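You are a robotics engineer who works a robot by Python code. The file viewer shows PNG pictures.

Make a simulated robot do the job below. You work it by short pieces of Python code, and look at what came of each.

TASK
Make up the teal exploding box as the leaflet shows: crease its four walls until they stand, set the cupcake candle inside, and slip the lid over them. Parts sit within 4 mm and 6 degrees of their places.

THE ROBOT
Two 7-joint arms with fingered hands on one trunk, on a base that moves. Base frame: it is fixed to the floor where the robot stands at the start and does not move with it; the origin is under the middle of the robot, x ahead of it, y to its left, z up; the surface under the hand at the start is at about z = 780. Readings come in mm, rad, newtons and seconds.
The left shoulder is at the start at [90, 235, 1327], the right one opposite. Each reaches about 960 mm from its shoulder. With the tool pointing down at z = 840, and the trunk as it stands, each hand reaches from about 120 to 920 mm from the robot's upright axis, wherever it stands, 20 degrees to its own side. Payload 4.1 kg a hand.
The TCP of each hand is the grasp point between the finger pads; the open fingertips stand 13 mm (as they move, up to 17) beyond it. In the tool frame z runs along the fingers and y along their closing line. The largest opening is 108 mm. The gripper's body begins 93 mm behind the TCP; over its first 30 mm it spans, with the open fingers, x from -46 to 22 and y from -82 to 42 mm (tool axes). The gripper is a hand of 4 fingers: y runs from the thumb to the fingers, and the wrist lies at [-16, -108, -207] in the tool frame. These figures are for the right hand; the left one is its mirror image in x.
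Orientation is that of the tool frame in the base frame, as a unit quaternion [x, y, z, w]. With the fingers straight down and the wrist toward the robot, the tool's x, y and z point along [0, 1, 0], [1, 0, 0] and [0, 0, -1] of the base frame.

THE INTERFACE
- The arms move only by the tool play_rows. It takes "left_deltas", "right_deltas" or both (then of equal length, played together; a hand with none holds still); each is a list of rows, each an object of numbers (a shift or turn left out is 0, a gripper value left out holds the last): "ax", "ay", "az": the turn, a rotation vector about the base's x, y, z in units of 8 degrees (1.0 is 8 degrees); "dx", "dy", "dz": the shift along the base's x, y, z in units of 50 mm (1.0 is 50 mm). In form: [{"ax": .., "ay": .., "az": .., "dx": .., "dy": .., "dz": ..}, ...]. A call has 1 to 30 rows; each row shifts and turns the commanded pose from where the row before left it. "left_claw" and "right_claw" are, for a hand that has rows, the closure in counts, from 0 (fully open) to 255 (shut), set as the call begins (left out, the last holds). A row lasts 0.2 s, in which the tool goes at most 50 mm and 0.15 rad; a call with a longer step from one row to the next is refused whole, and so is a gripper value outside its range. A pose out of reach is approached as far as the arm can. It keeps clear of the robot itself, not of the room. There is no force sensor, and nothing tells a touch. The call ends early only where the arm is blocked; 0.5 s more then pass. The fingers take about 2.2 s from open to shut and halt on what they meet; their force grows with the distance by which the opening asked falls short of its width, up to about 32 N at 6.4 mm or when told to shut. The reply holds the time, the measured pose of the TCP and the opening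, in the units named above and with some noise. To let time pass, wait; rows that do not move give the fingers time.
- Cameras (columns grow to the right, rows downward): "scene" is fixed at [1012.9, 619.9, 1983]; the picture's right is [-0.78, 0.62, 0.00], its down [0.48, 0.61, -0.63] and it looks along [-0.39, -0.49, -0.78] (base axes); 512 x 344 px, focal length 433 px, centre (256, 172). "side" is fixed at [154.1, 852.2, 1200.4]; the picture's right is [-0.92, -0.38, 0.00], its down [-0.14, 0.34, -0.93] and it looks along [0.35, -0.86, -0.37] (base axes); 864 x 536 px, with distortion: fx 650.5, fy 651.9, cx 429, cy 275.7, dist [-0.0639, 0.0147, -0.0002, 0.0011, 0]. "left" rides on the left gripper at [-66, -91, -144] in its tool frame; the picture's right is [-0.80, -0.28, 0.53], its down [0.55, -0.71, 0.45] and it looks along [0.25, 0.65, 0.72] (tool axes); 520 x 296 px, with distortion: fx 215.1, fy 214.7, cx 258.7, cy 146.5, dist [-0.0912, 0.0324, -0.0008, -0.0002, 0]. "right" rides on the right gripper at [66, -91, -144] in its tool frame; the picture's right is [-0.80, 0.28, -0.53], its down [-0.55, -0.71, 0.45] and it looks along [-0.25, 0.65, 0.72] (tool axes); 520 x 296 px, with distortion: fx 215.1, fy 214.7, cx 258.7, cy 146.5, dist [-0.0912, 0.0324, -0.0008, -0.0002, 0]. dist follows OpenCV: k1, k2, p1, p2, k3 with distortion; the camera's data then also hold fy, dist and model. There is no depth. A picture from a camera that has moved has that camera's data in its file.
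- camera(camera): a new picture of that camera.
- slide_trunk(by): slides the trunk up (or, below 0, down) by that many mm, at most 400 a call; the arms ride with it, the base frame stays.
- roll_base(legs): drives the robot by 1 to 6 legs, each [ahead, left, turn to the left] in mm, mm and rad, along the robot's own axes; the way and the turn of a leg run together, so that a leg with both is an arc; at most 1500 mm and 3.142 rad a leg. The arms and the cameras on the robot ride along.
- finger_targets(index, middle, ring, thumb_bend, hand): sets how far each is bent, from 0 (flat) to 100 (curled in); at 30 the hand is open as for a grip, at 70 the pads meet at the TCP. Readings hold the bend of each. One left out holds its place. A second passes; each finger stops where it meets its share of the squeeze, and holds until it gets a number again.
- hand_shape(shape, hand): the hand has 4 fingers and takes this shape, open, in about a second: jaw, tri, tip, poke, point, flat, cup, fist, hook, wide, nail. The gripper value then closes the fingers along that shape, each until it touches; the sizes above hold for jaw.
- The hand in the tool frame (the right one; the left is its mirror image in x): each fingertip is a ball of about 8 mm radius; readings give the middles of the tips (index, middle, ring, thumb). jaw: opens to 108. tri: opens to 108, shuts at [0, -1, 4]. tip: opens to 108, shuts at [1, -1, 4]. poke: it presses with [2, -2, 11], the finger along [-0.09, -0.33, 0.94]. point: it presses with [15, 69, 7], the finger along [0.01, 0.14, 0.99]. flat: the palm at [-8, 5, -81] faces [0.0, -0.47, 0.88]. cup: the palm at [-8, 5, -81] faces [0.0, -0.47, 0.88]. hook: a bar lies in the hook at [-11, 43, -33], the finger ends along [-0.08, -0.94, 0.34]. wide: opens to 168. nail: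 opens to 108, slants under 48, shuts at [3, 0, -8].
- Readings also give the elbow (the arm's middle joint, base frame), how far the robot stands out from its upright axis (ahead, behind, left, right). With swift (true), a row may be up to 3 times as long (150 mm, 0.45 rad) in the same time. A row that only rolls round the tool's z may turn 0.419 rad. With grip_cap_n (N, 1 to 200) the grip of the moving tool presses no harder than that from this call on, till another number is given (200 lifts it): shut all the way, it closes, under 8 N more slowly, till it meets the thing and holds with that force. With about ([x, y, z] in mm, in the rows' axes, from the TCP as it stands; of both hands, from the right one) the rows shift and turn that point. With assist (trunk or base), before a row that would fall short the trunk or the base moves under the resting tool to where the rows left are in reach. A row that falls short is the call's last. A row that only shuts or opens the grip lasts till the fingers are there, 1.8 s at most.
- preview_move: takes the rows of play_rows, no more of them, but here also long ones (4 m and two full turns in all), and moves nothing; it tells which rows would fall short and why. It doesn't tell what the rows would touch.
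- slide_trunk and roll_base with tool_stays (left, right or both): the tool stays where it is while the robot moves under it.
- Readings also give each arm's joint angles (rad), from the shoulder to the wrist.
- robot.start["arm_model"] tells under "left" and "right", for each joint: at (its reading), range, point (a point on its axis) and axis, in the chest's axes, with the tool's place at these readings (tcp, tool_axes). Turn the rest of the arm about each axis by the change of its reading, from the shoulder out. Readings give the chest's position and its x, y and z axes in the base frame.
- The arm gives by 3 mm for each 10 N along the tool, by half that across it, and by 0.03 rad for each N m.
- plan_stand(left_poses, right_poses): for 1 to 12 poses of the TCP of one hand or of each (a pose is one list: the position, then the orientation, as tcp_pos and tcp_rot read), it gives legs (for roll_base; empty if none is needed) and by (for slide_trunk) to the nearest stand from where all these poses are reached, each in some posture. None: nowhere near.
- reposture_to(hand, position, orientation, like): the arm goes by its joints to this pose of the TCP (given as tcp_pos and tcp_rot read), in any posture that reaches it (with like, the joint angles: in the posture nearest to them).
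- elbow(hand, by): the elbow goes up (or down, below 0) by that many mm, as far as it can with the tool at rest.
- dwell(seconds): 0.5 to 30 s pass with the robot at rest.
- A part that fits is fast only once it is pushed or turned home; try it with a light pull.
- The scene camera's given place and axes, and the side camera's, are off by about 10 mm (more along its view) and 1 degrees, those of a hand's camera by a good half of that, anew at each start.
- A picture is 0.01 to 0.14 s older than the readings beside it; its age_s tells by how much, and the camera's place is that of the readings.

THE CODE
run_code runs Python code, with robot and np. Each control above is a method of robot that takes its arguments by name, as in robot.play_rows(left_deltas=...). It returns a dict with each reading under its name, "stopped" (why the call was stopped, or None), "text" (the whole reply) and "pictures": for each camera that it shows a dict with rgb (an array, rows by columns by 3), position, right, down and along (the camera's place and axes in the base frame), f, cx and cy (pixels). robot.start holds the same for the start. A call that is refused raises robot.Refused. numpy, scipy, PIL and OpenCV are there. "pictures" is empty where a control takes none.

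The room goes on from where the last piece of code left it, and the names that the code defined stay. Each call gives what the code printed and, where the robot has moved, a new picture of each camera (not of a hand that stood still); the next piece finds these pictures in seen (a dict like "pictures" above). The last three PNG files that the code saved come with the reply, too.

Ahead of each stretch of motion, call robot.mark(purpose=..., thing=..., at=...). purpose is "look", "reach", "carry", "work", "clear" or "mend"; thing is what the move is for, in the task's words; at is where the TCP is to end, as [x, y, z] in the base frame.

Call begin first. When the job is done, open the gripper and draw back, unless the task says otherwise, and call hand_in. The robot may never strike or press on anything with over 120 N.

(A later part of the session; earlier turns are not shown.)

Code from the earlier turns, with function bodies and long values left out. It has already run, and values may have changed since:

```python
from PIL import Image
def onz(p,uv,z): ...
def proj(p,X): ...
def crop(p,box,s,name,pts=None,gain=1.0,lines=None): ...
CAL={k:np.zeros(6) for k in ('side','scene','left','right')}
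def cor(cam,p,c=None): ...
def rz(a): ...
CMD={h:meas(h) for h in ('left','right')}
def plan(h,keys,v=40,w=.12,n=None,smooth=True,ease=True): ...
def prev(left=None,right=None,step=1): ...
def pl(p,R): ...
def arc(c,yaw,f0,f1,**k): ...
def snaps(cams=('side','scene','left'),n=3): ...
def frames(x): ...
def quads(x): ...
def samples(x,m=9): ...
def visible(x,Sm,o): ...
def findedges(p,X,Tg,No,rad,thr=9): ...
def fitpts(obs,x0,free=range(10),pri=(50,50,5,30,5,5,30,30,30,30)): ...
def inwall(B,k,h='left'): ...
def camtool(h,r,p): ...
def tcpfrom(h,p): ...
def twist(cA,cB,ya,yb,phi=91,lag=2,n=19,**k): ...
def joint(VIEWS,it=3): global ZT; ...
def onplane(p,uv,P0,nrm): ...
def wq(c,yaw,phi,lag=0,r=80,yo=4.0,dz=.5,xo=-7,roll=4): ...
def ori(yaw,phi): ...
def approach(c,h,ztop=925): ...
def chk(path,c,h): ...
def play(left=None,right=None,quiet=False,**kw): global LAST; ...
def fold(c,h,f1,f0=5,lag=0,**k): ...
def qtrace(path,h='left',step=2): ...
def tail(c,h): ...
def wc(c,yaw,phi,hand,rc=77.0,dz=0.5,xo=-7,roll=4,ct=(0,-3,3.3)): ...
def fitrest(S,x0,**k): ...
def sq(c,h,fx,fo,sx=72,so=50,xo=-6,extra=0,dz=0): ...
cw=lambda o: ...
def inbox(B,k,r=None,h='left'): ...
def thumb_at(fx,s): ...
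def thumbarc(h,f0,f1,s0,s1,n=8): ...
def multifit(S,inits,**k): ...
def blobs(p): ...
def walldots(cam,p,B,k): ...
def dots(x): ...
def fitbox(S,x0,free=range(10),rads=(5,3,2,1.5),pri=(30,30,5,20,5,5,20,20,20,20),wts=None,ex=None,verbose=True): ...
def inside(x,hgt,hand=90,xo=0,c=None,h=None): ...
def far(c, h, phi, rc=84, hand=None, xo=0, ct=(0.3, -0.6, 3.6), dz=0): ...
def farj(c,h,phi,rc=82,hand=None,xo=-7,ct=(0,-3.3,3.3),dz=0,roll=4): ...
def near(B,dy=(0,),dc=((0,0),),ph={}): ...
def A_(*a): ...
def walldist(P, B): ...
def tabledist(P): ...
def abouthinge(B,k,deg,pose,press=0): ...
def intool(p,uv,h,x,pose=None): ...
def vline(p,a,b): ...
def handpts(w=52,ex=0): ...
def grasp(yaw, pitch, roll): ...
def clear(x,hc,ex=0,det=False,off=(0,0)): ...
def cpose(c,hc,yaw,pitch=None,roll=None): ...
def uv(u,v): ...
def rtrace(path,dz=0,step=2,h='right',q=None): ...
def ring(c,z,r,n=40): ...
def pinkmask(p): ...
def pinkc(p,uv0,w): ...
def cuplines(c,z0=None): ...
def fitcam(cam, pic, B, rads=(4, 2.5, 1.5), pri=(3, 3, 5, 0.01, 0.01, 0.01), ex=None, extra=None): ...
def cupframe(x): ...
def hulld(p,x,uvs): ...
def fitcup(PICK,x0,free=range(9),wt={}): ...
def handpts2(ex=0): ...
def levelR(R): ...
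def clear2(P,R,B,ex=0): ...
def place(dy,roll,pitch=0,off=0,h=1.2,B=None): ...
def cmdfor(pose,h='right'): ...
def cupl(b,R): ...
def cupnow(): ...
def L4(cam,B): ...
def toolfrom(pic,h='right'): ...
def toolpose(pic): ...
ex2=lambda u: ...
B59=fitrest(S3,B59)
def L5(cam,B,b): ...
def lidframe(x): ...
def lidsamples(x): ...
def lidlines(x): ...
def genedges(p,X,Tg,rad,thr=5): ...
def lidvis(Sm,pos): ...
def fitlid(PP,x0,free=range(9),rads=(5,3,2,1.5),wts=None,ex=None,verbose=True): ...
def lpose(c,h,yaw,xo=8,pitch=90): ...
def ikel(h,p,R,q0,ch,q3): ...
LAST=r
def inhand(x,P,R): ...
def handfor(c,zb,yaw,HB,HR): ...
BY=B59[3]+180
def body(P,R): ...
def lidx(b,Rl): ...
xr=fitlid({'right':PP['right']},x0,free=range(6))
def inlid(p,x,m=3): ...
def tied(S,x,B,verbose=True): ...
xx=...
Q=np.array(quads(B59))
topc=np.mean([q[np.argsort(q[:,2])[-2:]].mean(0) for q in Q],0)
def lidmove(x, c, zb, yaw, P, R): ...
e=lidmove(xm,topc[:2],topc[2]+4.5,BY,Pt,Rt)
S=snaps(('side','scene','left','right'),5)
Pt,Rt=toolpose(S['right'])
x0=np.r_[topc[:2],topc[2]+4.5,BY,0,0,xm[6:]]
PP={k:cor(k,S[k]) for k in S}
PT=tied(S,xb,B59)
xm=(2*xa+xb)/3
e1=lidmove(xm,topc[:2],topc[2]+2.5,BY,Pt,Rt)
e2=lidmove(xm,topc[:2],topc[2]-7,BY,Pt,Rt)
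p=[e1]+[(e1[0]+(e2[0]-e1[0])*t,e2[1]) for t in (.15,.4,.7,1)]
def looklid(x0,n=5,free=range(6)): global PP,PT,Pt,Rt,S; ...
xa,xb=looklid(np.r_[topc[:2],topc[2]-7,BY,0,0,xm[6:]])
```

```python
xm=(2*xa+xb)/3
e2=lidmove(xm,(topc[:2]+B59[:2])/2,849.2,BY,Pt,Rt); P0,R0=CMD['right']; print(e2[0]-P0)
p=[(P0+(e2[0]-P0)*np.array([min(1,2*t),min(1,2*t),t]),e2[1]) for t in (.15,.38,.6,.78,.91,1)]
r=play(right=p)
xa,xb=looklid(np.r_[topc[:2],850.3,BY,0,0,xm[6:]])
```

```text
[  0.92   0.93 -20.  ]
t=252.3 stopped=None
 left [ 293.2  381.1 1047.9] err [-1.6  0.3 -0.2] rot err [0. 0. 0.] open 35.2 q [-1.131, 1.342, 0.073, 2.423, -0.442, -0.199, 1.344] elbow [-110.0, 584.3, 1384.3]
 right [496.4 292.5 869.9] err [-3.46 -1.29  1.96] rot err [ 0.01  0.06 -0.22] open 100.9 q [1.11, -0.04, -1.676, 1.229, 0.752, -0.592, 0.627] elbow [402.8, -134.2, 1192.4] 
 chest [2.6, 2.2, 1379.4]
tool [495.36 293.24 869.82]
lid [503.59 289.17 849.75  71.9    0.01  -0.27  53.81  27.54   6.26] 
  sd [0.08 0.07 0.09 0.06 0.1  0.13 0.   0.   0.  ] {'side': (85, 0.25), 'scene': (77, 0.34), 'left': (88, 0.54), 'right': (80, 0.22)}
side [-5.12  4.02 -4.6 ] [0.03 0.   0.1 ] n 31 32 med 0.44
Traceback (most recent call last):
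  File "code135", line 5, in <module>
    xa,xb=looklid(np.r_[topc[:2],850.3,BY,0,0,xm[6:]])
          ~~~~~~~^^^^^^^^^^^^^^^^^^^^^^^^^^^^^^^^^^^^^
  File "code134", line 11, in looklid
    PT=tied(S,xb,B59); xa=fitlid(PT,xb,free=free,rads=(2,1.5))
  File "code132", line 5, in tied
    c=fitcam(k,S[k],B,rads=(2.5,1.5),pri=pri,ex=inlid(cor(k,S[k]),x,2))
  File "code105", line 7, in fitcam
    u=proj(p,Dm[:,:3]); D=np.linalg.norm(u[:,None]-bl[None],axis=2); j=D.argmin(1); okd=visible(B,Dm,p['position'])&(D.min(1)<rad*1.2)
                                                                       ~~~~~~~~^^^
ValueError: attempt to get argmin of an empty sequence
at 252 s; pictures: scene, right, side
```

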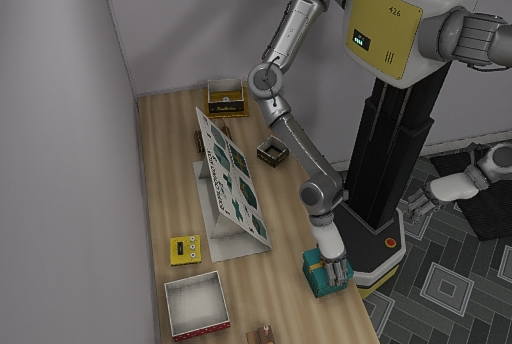

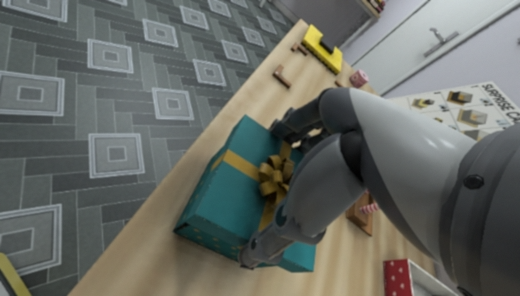

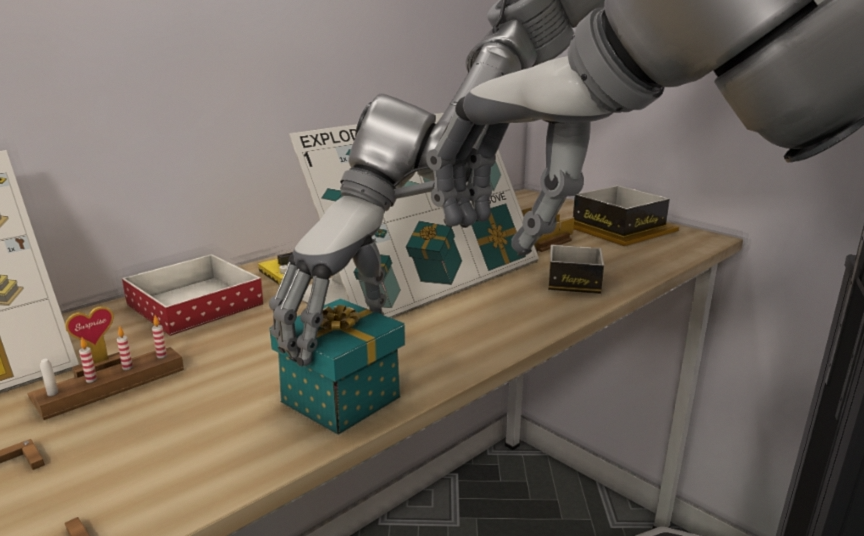

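```python
_blobs=blobs
def blobs(p):
    b=_blobs(p)
    return b if len(b) else np.array([[-99.,-99.]])
xa,xb=looklid(np.r_[topc[:2],850.,BY,0,0,xm[6:]])
print('top of lid',xa[2]+xa[7],xb[2]+xb[7],'rim',topc[2]); print(LAST['right_fingertips'])
```

```text
tool [495.36 293.24 869.82]
lid [503.59 289.17 849.75  71.9    0.    -0.24  53.81  27.54   6.26] 
  sd [0.08 0.08 0.09 0.06 0.1  0.13 0.   0.   0.  ] {'side': (85, 0.25), 'scene': (78, 0.36), 'left': (87, 0.53), 'right': (80, 0.23)}
side [-5.3   4.13 -4.6 ] [ 0.02 -0.01  0.09] n 32 31 med 0.46
scene [  1.13   5.48 -10.28] [-0.38  0.63  0.78] n 25 0 med 0.11
left [-2.57 -4.08 10.31] [ 0.18 -0.27  0.07] n 15 5 med 0.28
right [ -4.14   0.36 -12.02] [ 0.57 -0.88  0.34] n 19 2 med 0.27
lid [504.11 289.28 849.68  72.05  -0.08  -0.07  53.81  27.54   6.26] 
  sd [0.08 0.07 0.09 0.06 0.1  0.13 0.   0.   0.  ] {'side': (85, 0.23), 'scene': (81, 0.41), 'left': (83, 0.33), 'right': (84, 0.3)}
in hand [-9.43 -1.27 19.92]
top of lid 877.2140551038738 877.2871936314762 rim 875.9001141176449
[[9.2, 61.5, 4.4], [-8.7, 57.6, 5.2], [-27.2, 58.7, 1.5], [-7.4, -62.1, 1.6]]
at 252 s; pictures: side.png, left.png, right.png
```

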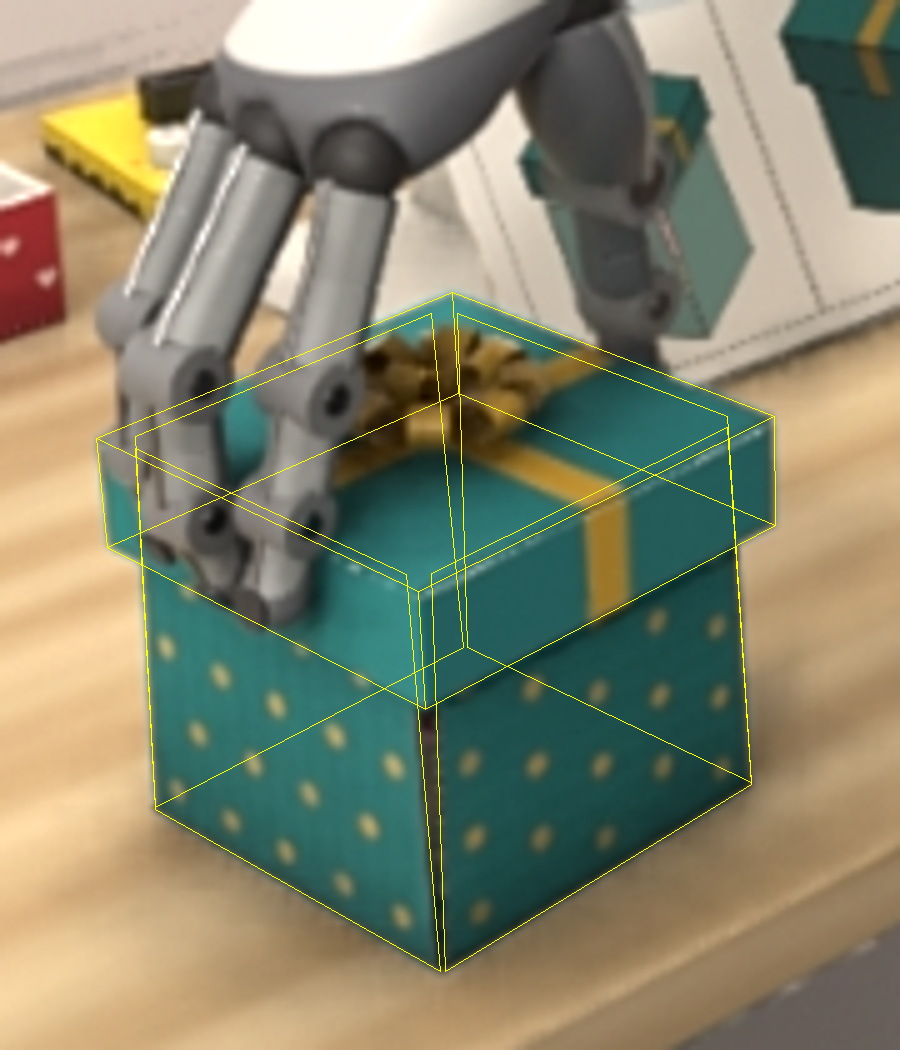

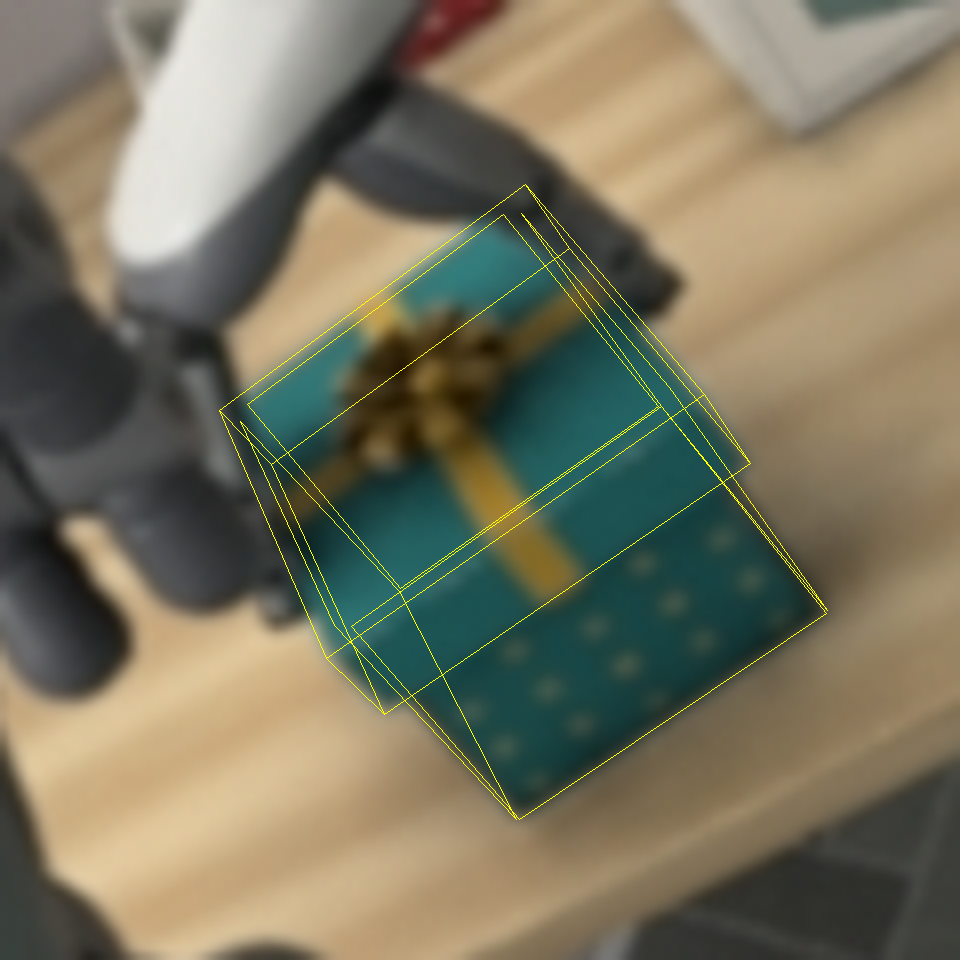

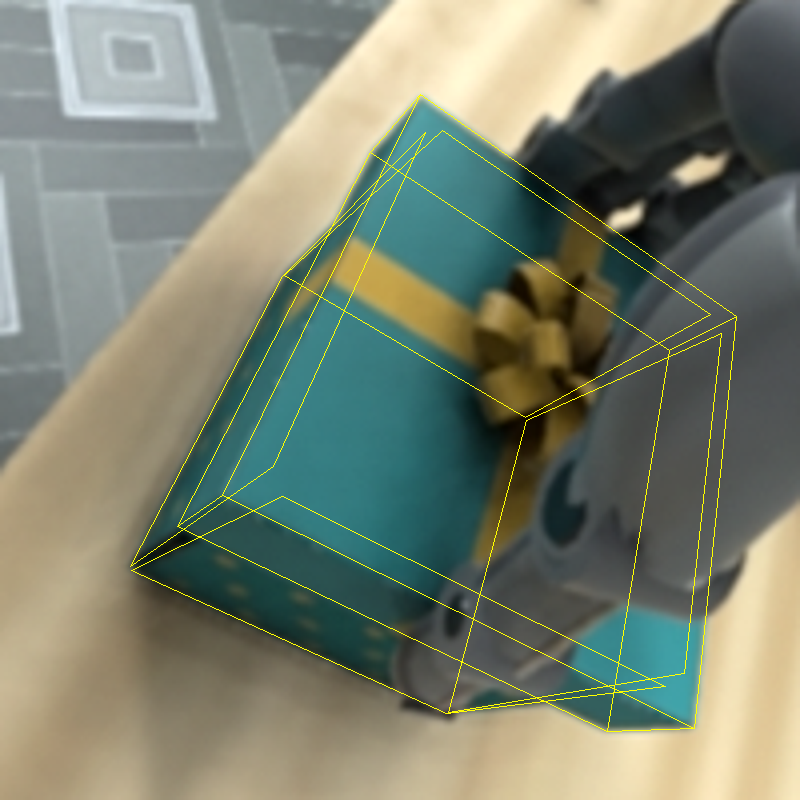

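```python
P0,R0=CMD['right']
robot.mark(purpose='work',thing='lid',at=[float(v) for v in P0+[0,0,-2.2]])
r=play(right=[(P0+[0.2,0,-1.2],R0),(P0+[0.3,0,-2.2],R0)])
xa,xb=looklid(xa)
print('top of lid',xa[2]+xa[7],xb[2]+xb[7],'rim',topc[2]); print(LAST['right_fingertips'])
```

```text
t=253.2 stopped=None
 left [ 293.2  380.9 1048. ] err [-1.6  0.1 -0.1] rot err [0. 0. 0.] open 35.2 q [-1.129, 1.342, 0.072, 2.423, -0.442, -0.199, 1.344] elbow [-110.0, 584.3, 1384.3]
 right [496.8 292.9 869.6] err [-3.36 -0.89  3.86] rot err [-0.01 -0.05 -0.22] open 100.8 q [1.11, -0.042, -1.676, 1.222, 0.752, -0.59, 0.625] elbow [399.3, -132.0, 1192.7] 
 chest [1.6, 2.0, 1379.9]
tool [495.75 293.67 869.53]
lid [503.93 289.64 849.69  71.93  -0.05  -0.22  53.81  27.54   6.26] 
  sd [0.08 0.08 0.09 0.06 0.1  0.13 0.   0.   0.  ] {'side': (81, 0.25), 'scene': (78, 0.36), 'left': (86, 0.52), 'right': (82, 0.22)}
side [-4.95  3.95 -3.67] [0.05 0.01 0.05] n 31 30 med 0.44
scene [  1.13   5.47 -10.3 ] [-0.39  0.63  0.78] n 24 0 med 0.09
left [-2.47 -4.04 10.74] [ 0.18 -0.28  0.07] n 15 6 med 0.28
right [ -4.58   0.94 -12.3 ] [ 0.46 -0.97  0.3 ] n 19 2 med 0.26
lid [504.38 289.55 849.49  72.03  -0.01  -0.04  53.81  27.54   6.26] 
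  sd [0.08 0.07 0.09 0.06 0.1  0.13 0.   0.   0.  ] {'side': (83, 0.21), 'scene': (79, 0.38), 'left': (81, 0.34), 'right': (86, 0.22)}
in hand [-9.34 -1.29 19.69]
top of lid 877.0288232081743 877.2300387446018 rim 875.9001141176449
[[9.2, 61.5, 4.4], [-8.7, 57.6, 5.2], [-27.2, 58.7, 1.5], [-7.0, -61.5, 1.0]]
at 253 s; pictures: scene, side, side.png, left.png, right.png
```

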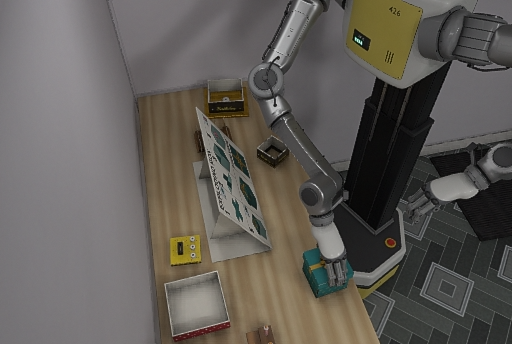

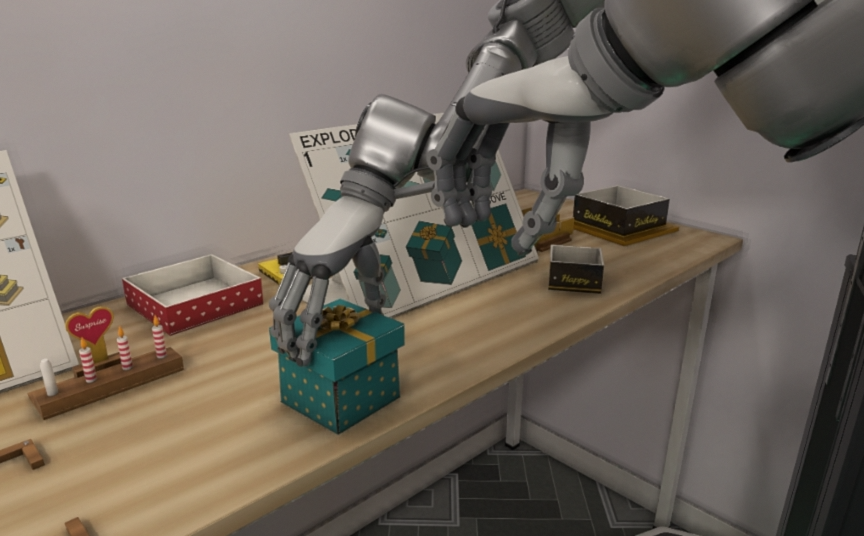

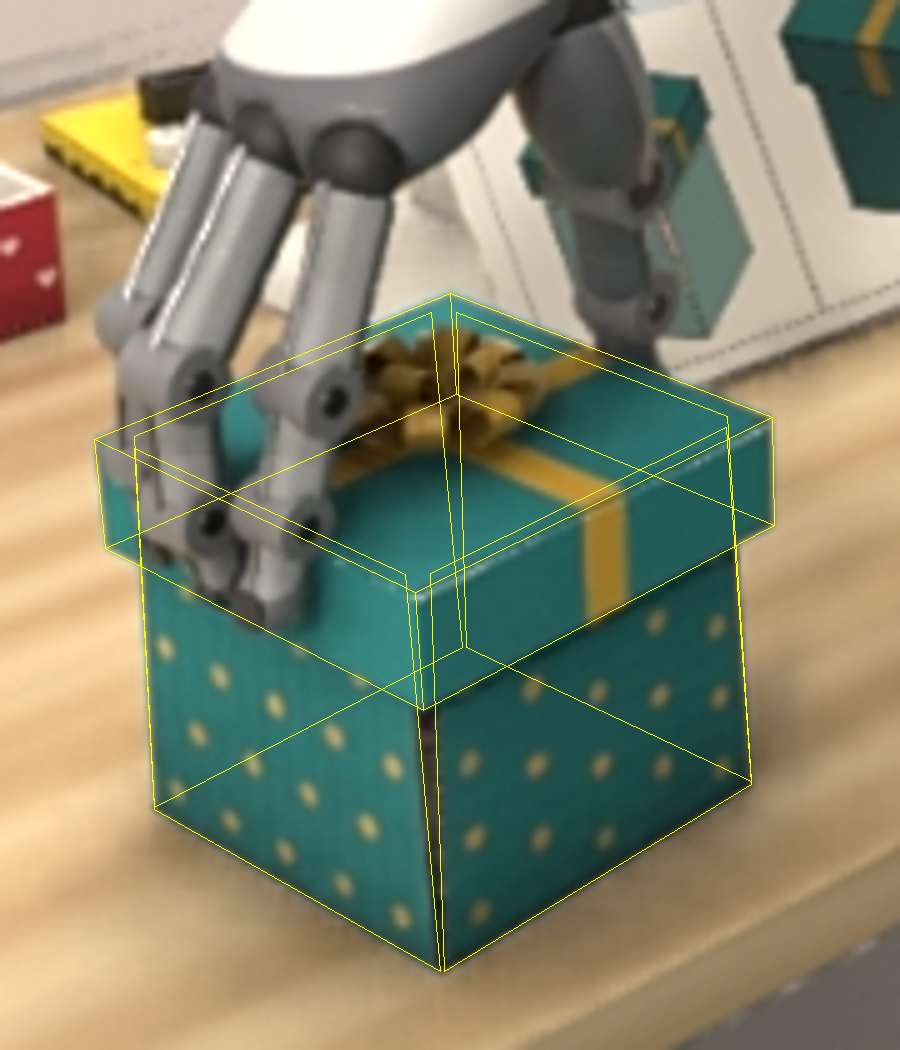

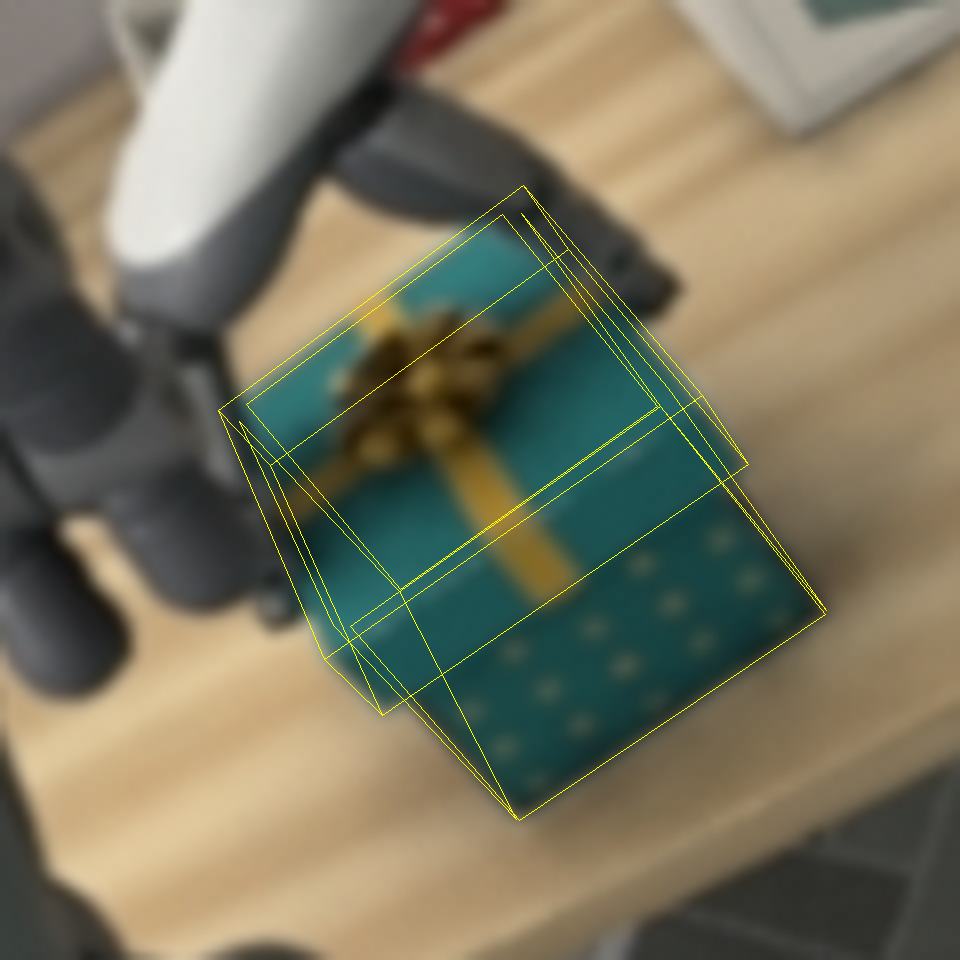

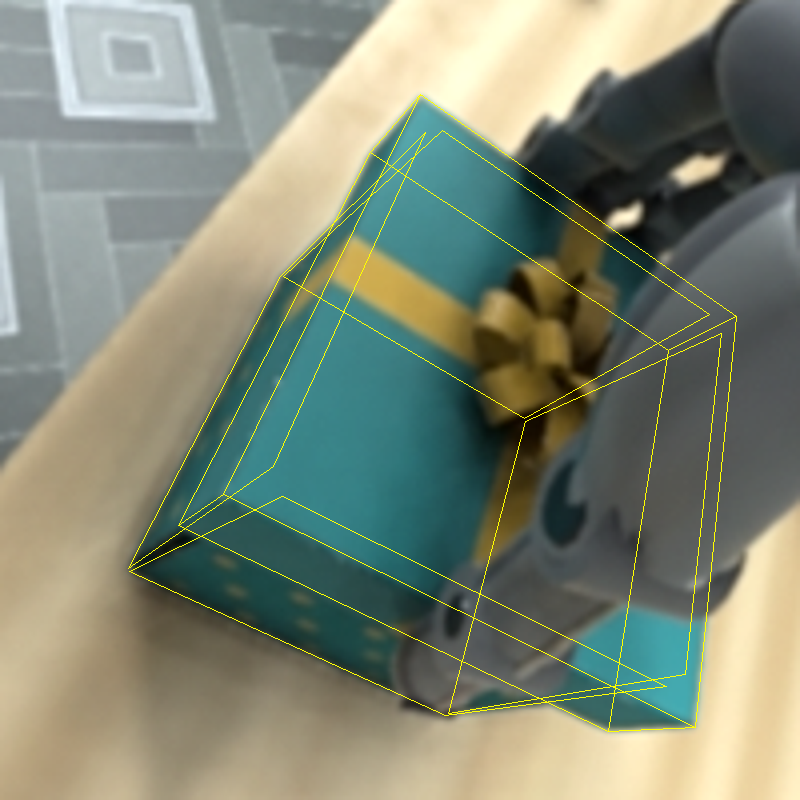

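```python
P0,R0=CMD['right']
endp=np.array([430.,130.,1000.])
robot.mark(purpose='clear',thing='lid',at=[float(v) for v in endp])
hold=[(P0+[0,0,1.],R0),(P0+[0,0,2.],R0),(P0+[0,0,2.],R0),(P0+[0,0,2.],R0)]
keep=CMD['right']; CMD['right']=hold[-1]
up=plan('right',[(P0+[0,0,45],R0),(P0+[-8,-20,100],R0),(endp,ori(50,90))],v=32,w=.1); CMD['right']=keep
print([k[0].round() for k in up]); print(prev(right=hold+up)['text'][:60])
r=play(left=[CMD['left']],right=hold+up,right_claw=0,left_claw=0)
print(r['left_opening'],r['right_opening'])
xa,xb=None,None
S=snaps(('side','scene','left','right'),5); PP={k:cor(k,S[k]) for k in S}
x0=np.r_[504.4,289.5,849.5,72,0,0,xm[6:]]
ks=('side','scene','left')
xb=fitlid({k:PP[k] for k in ks},x0,free=range(6),rads=(3,2,1.5))
PT=tied({k:S[k] for k in ks},xb,B59); xa=fitlid(PT,xb,free=range(6),rads=(2,1.5))
crop(PT['side'],(250,260,430,450),5,'side.png',lines=[proj(PT['side'],np.r_[q_,q_[:1]]) for q_ in quads(B59)],gain=1.4)
crop(PP['scene'],(285,220,375,310),9,'scene.png',gain=1.4)
Image.fromarray(S['left']['rgb']).resize((1040,592),Image.BICUBIC).save('left.png')
```

```text
[array([500., 294., 884.]), array([500., 294., 915.]), array([497., 287., 944.]), array([491., 270., 968.]), array([480., 245., 982.]), array([469., 219., 991.]), array([457., 191., 996.]), array([445., 163., 999.]), array([ 435.,  141., 1000.]), array([ 430.,  130., 1000.])]
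every row is in reach
right fingertips at the last pose, as now bent (base frame): [[460.0, 181.0, 998.0], [472.0, 168.0, 997.0], [486.0, 157.0, 1001.0], [393.0, 77.0, 1000.0]]
every row is in reach
right fingertips at the last pose, as 
t=257.0 stopped=None
 left [ 291.9  380.6 1047.9] err [-2.9 -0.2 -0.2] rot err [0. 0. 0.] open 104.3 q [-1.127, 1.339, 0.066, 2.423, -0.443, -0.199, 1.342] elbow [-109.6, 583.3, 1385.3]
 right [ 429.1  127.9 1002.5] err [-0.9 -2.1  2.5] rot err [-0.11  0.04  0.01] open 168.1 q [1.028, 0.408, -1.559, 2.136, 0.372, -1.25, 1.192] elbow [416.7, -305.2, 1202.7] 
 chest [2.0, 1.6, 1380.5]
104.3 168.1
lid [504.97 288.16 849.47  72.29  -0.02   0.02  53.81  27.54   6.26] 
  sd [0.11 0.12 0.09 0.1  0.1  0.1  0.   0.   0.  ] {'side': (118, 0.13), 'scene': (126, 0.2), 'left': (94, 0.21)}
side [-4.74  3.82 -5.58] [0.03 0.02 0.09] n 30 33 med 0.44
scene [  1.12   5.45 -10.4 ] [-0.38  0.63  0.78] n 24 0 med 0.13
left [-3.23 -4.23  8.67] [ 0.11 -0.11 -0.  ] n 16 7 med 0.28
lid [504.59 288.58 849.77  72.09  -0.04   0.21  53.81  27.54   6.26] 
  sd [0.12 0.13 0.1  0.11 0.1  0.11 0.   0.   0.  ] {'side': (120, 0.16), 'scene': (126, 0.35), 'left': (91, 0.39)}
at 257 s; pictures: scene, right, left, side, side.png, scene.png, left.png
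```

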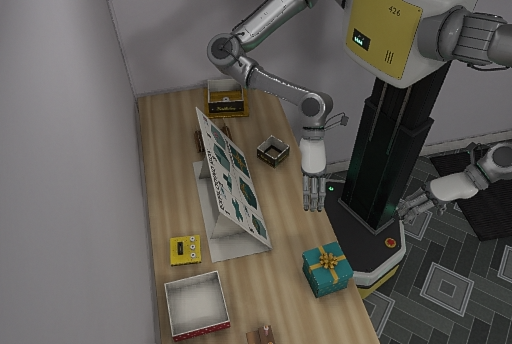

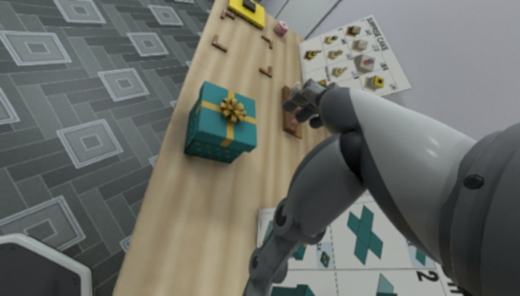

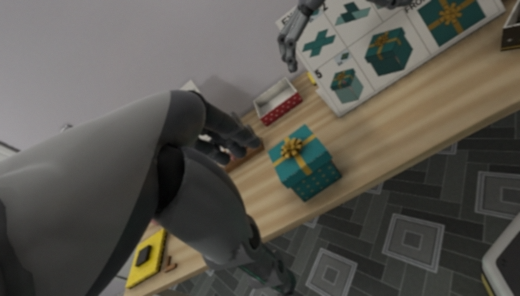

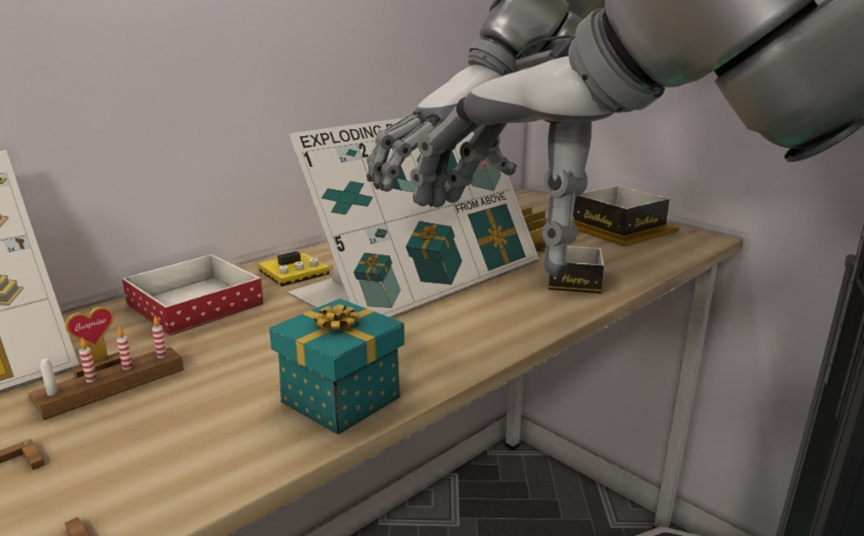

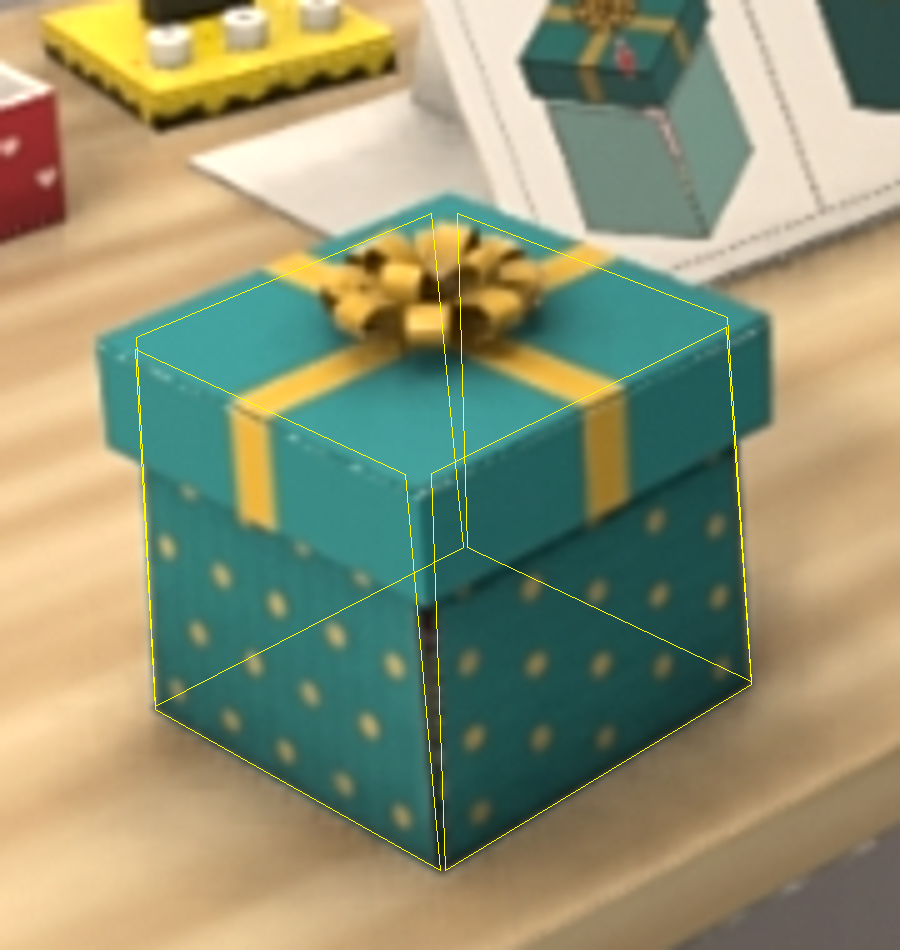

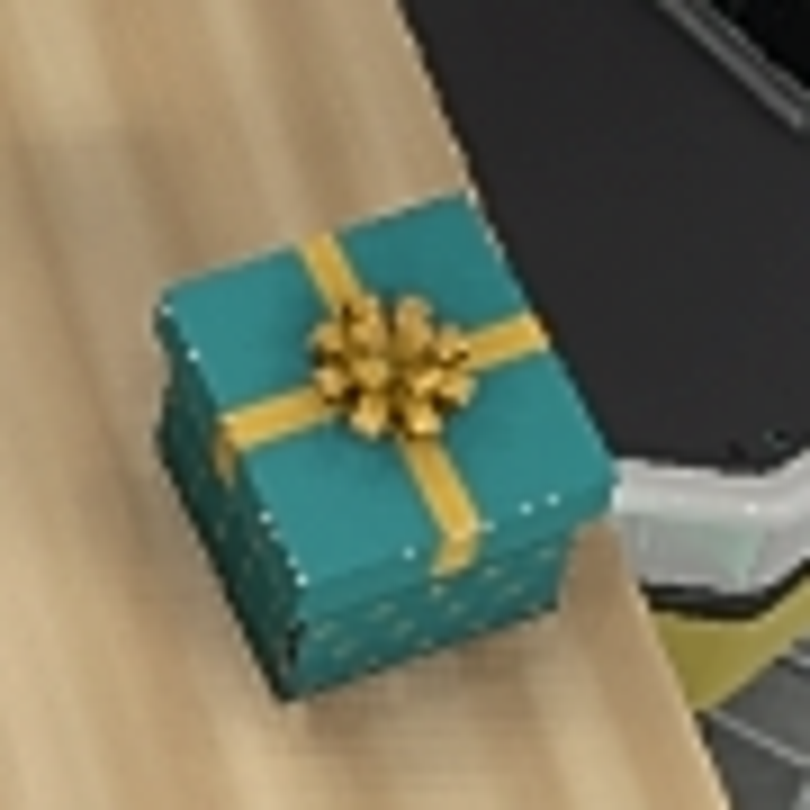

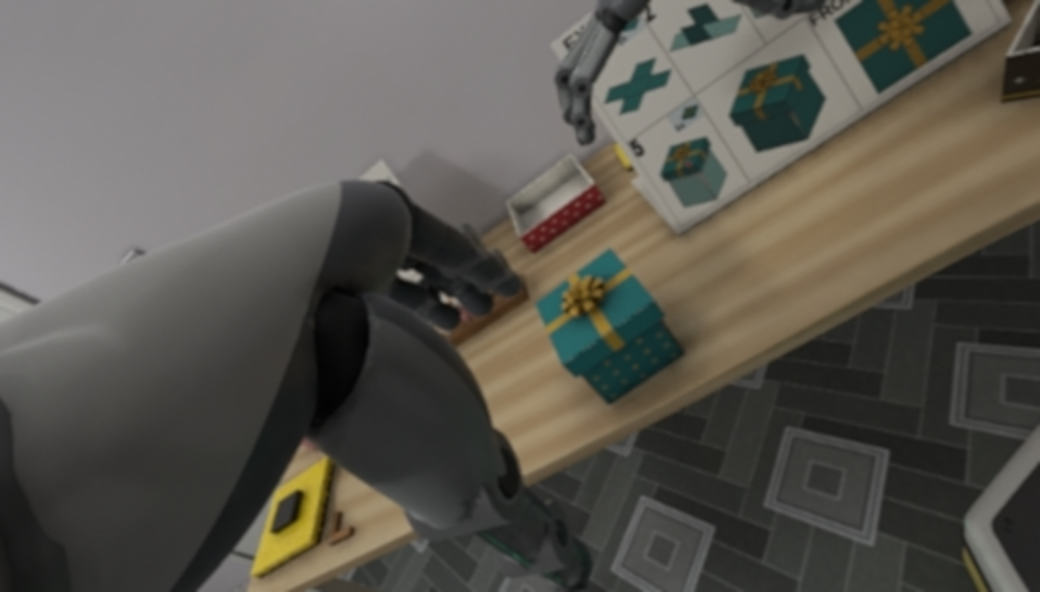

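```python
st=robot.start['pictures']
a=np.hstack([st['scene']['rgb'][60:344,120:400],S['scene']['rgb'][60:344,120:400]]).astype(np.uint8)
Image.fromarray(a).resize((1400,710),Image.BICUBIC).save('a.png')
b=np.vstack([st['side']['rgb'][110:536,0:760],S['side']['rgb'][110:536,0:760]]).astype(np.uint8)
Image.fromarray(b).save('b.png')
pr=cor('right',S['right'])
crop(pr,(160,60,290,190),7,'c.png',gain=1.5,lines=[proj(pr,np.r_[q_,q_[:1]]) for q_ in quads(B59)])
```

```text
at 257 s; pictures: a.png, b.png, c.png
```

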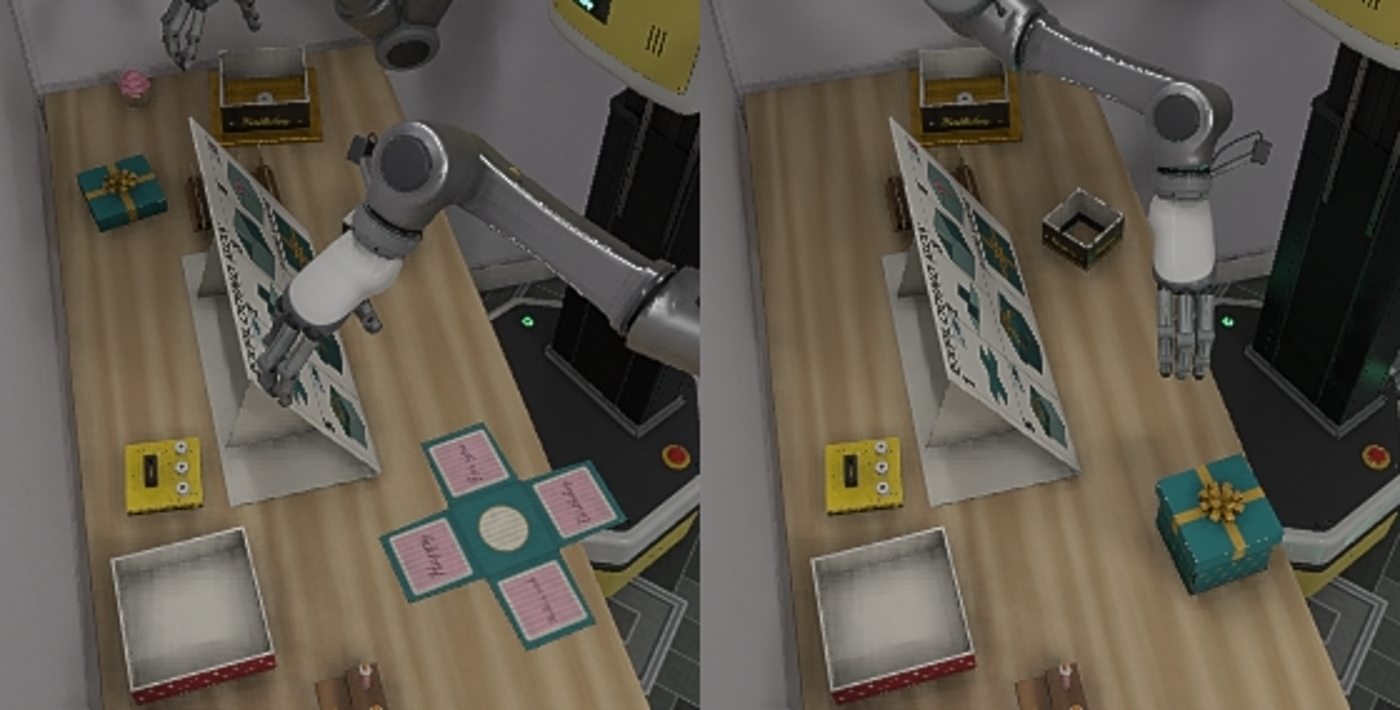

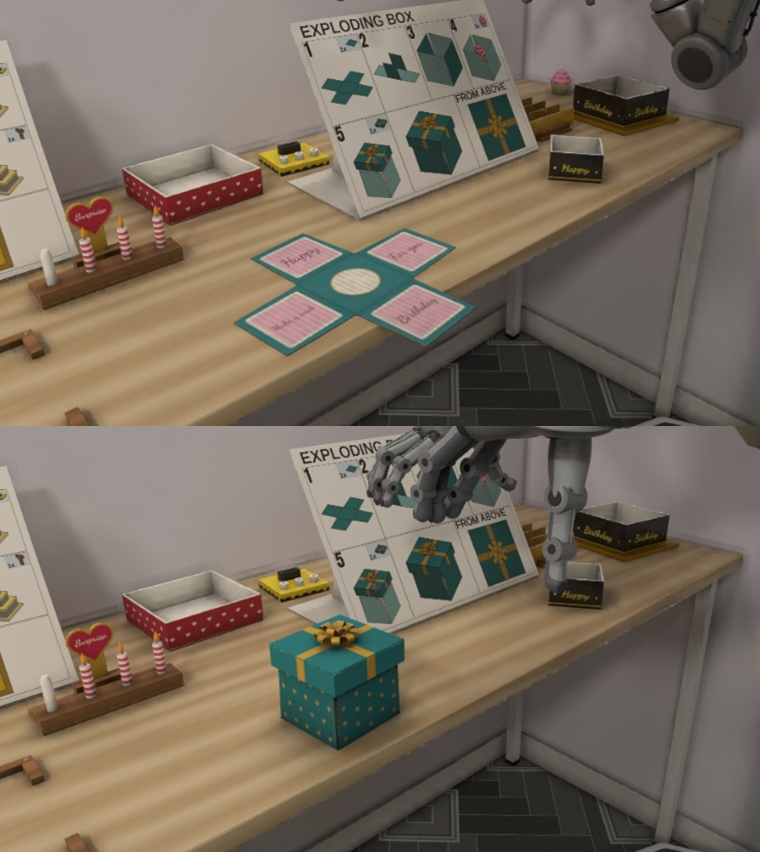

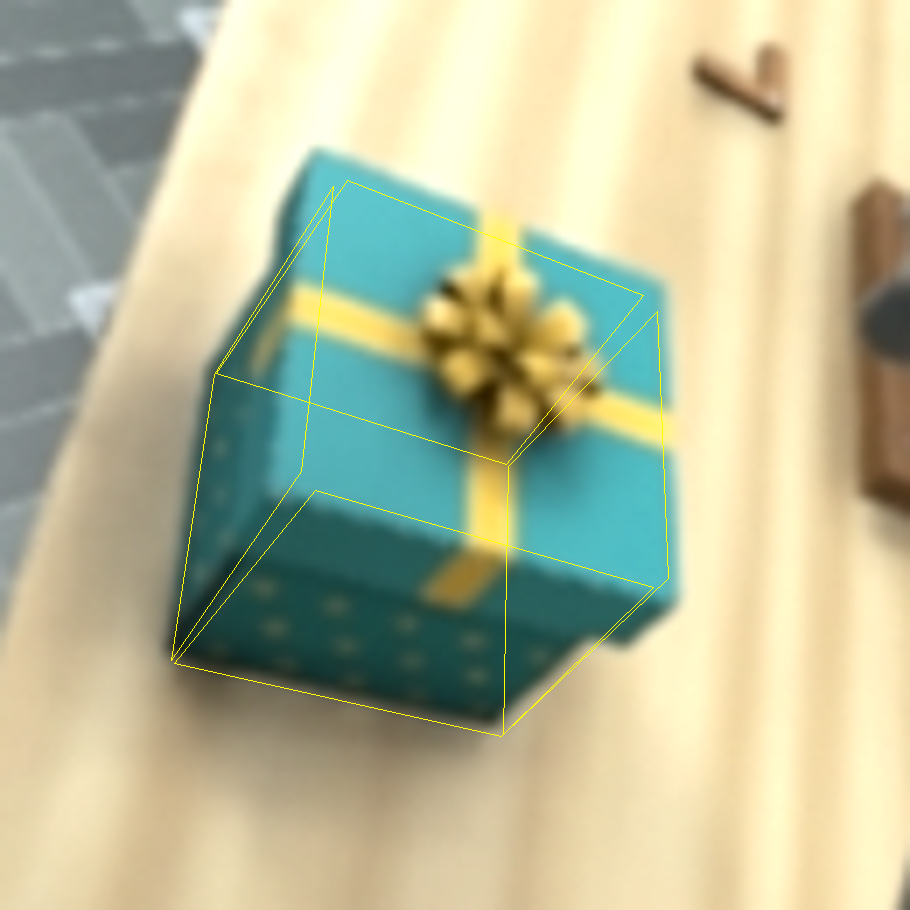

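```python
p0=cor('scene',st['scene'])
f=lambda a,b: onz(p0,np.array([a/2.5+120-.3,b/2.5+60-.3]),781.)
c0=np.ravel(f(503,528)); a1=np.ravel(f(395,570)); a2=np.ravel(f(611,490))
print(c0, B59[:2]-c0[:2], np.degrees(np.arctan2(*(a1-a2)[[1,0]])), B59[3]+90)
```

```text
[497.04 268.49 781.  ] [ 7.84 21.23] -16.079292274808097 -17.55025917142403
at 257 s; pictures: none, as the robot has not moved
```

Request:
hand_in()

```text
Handed in.
```

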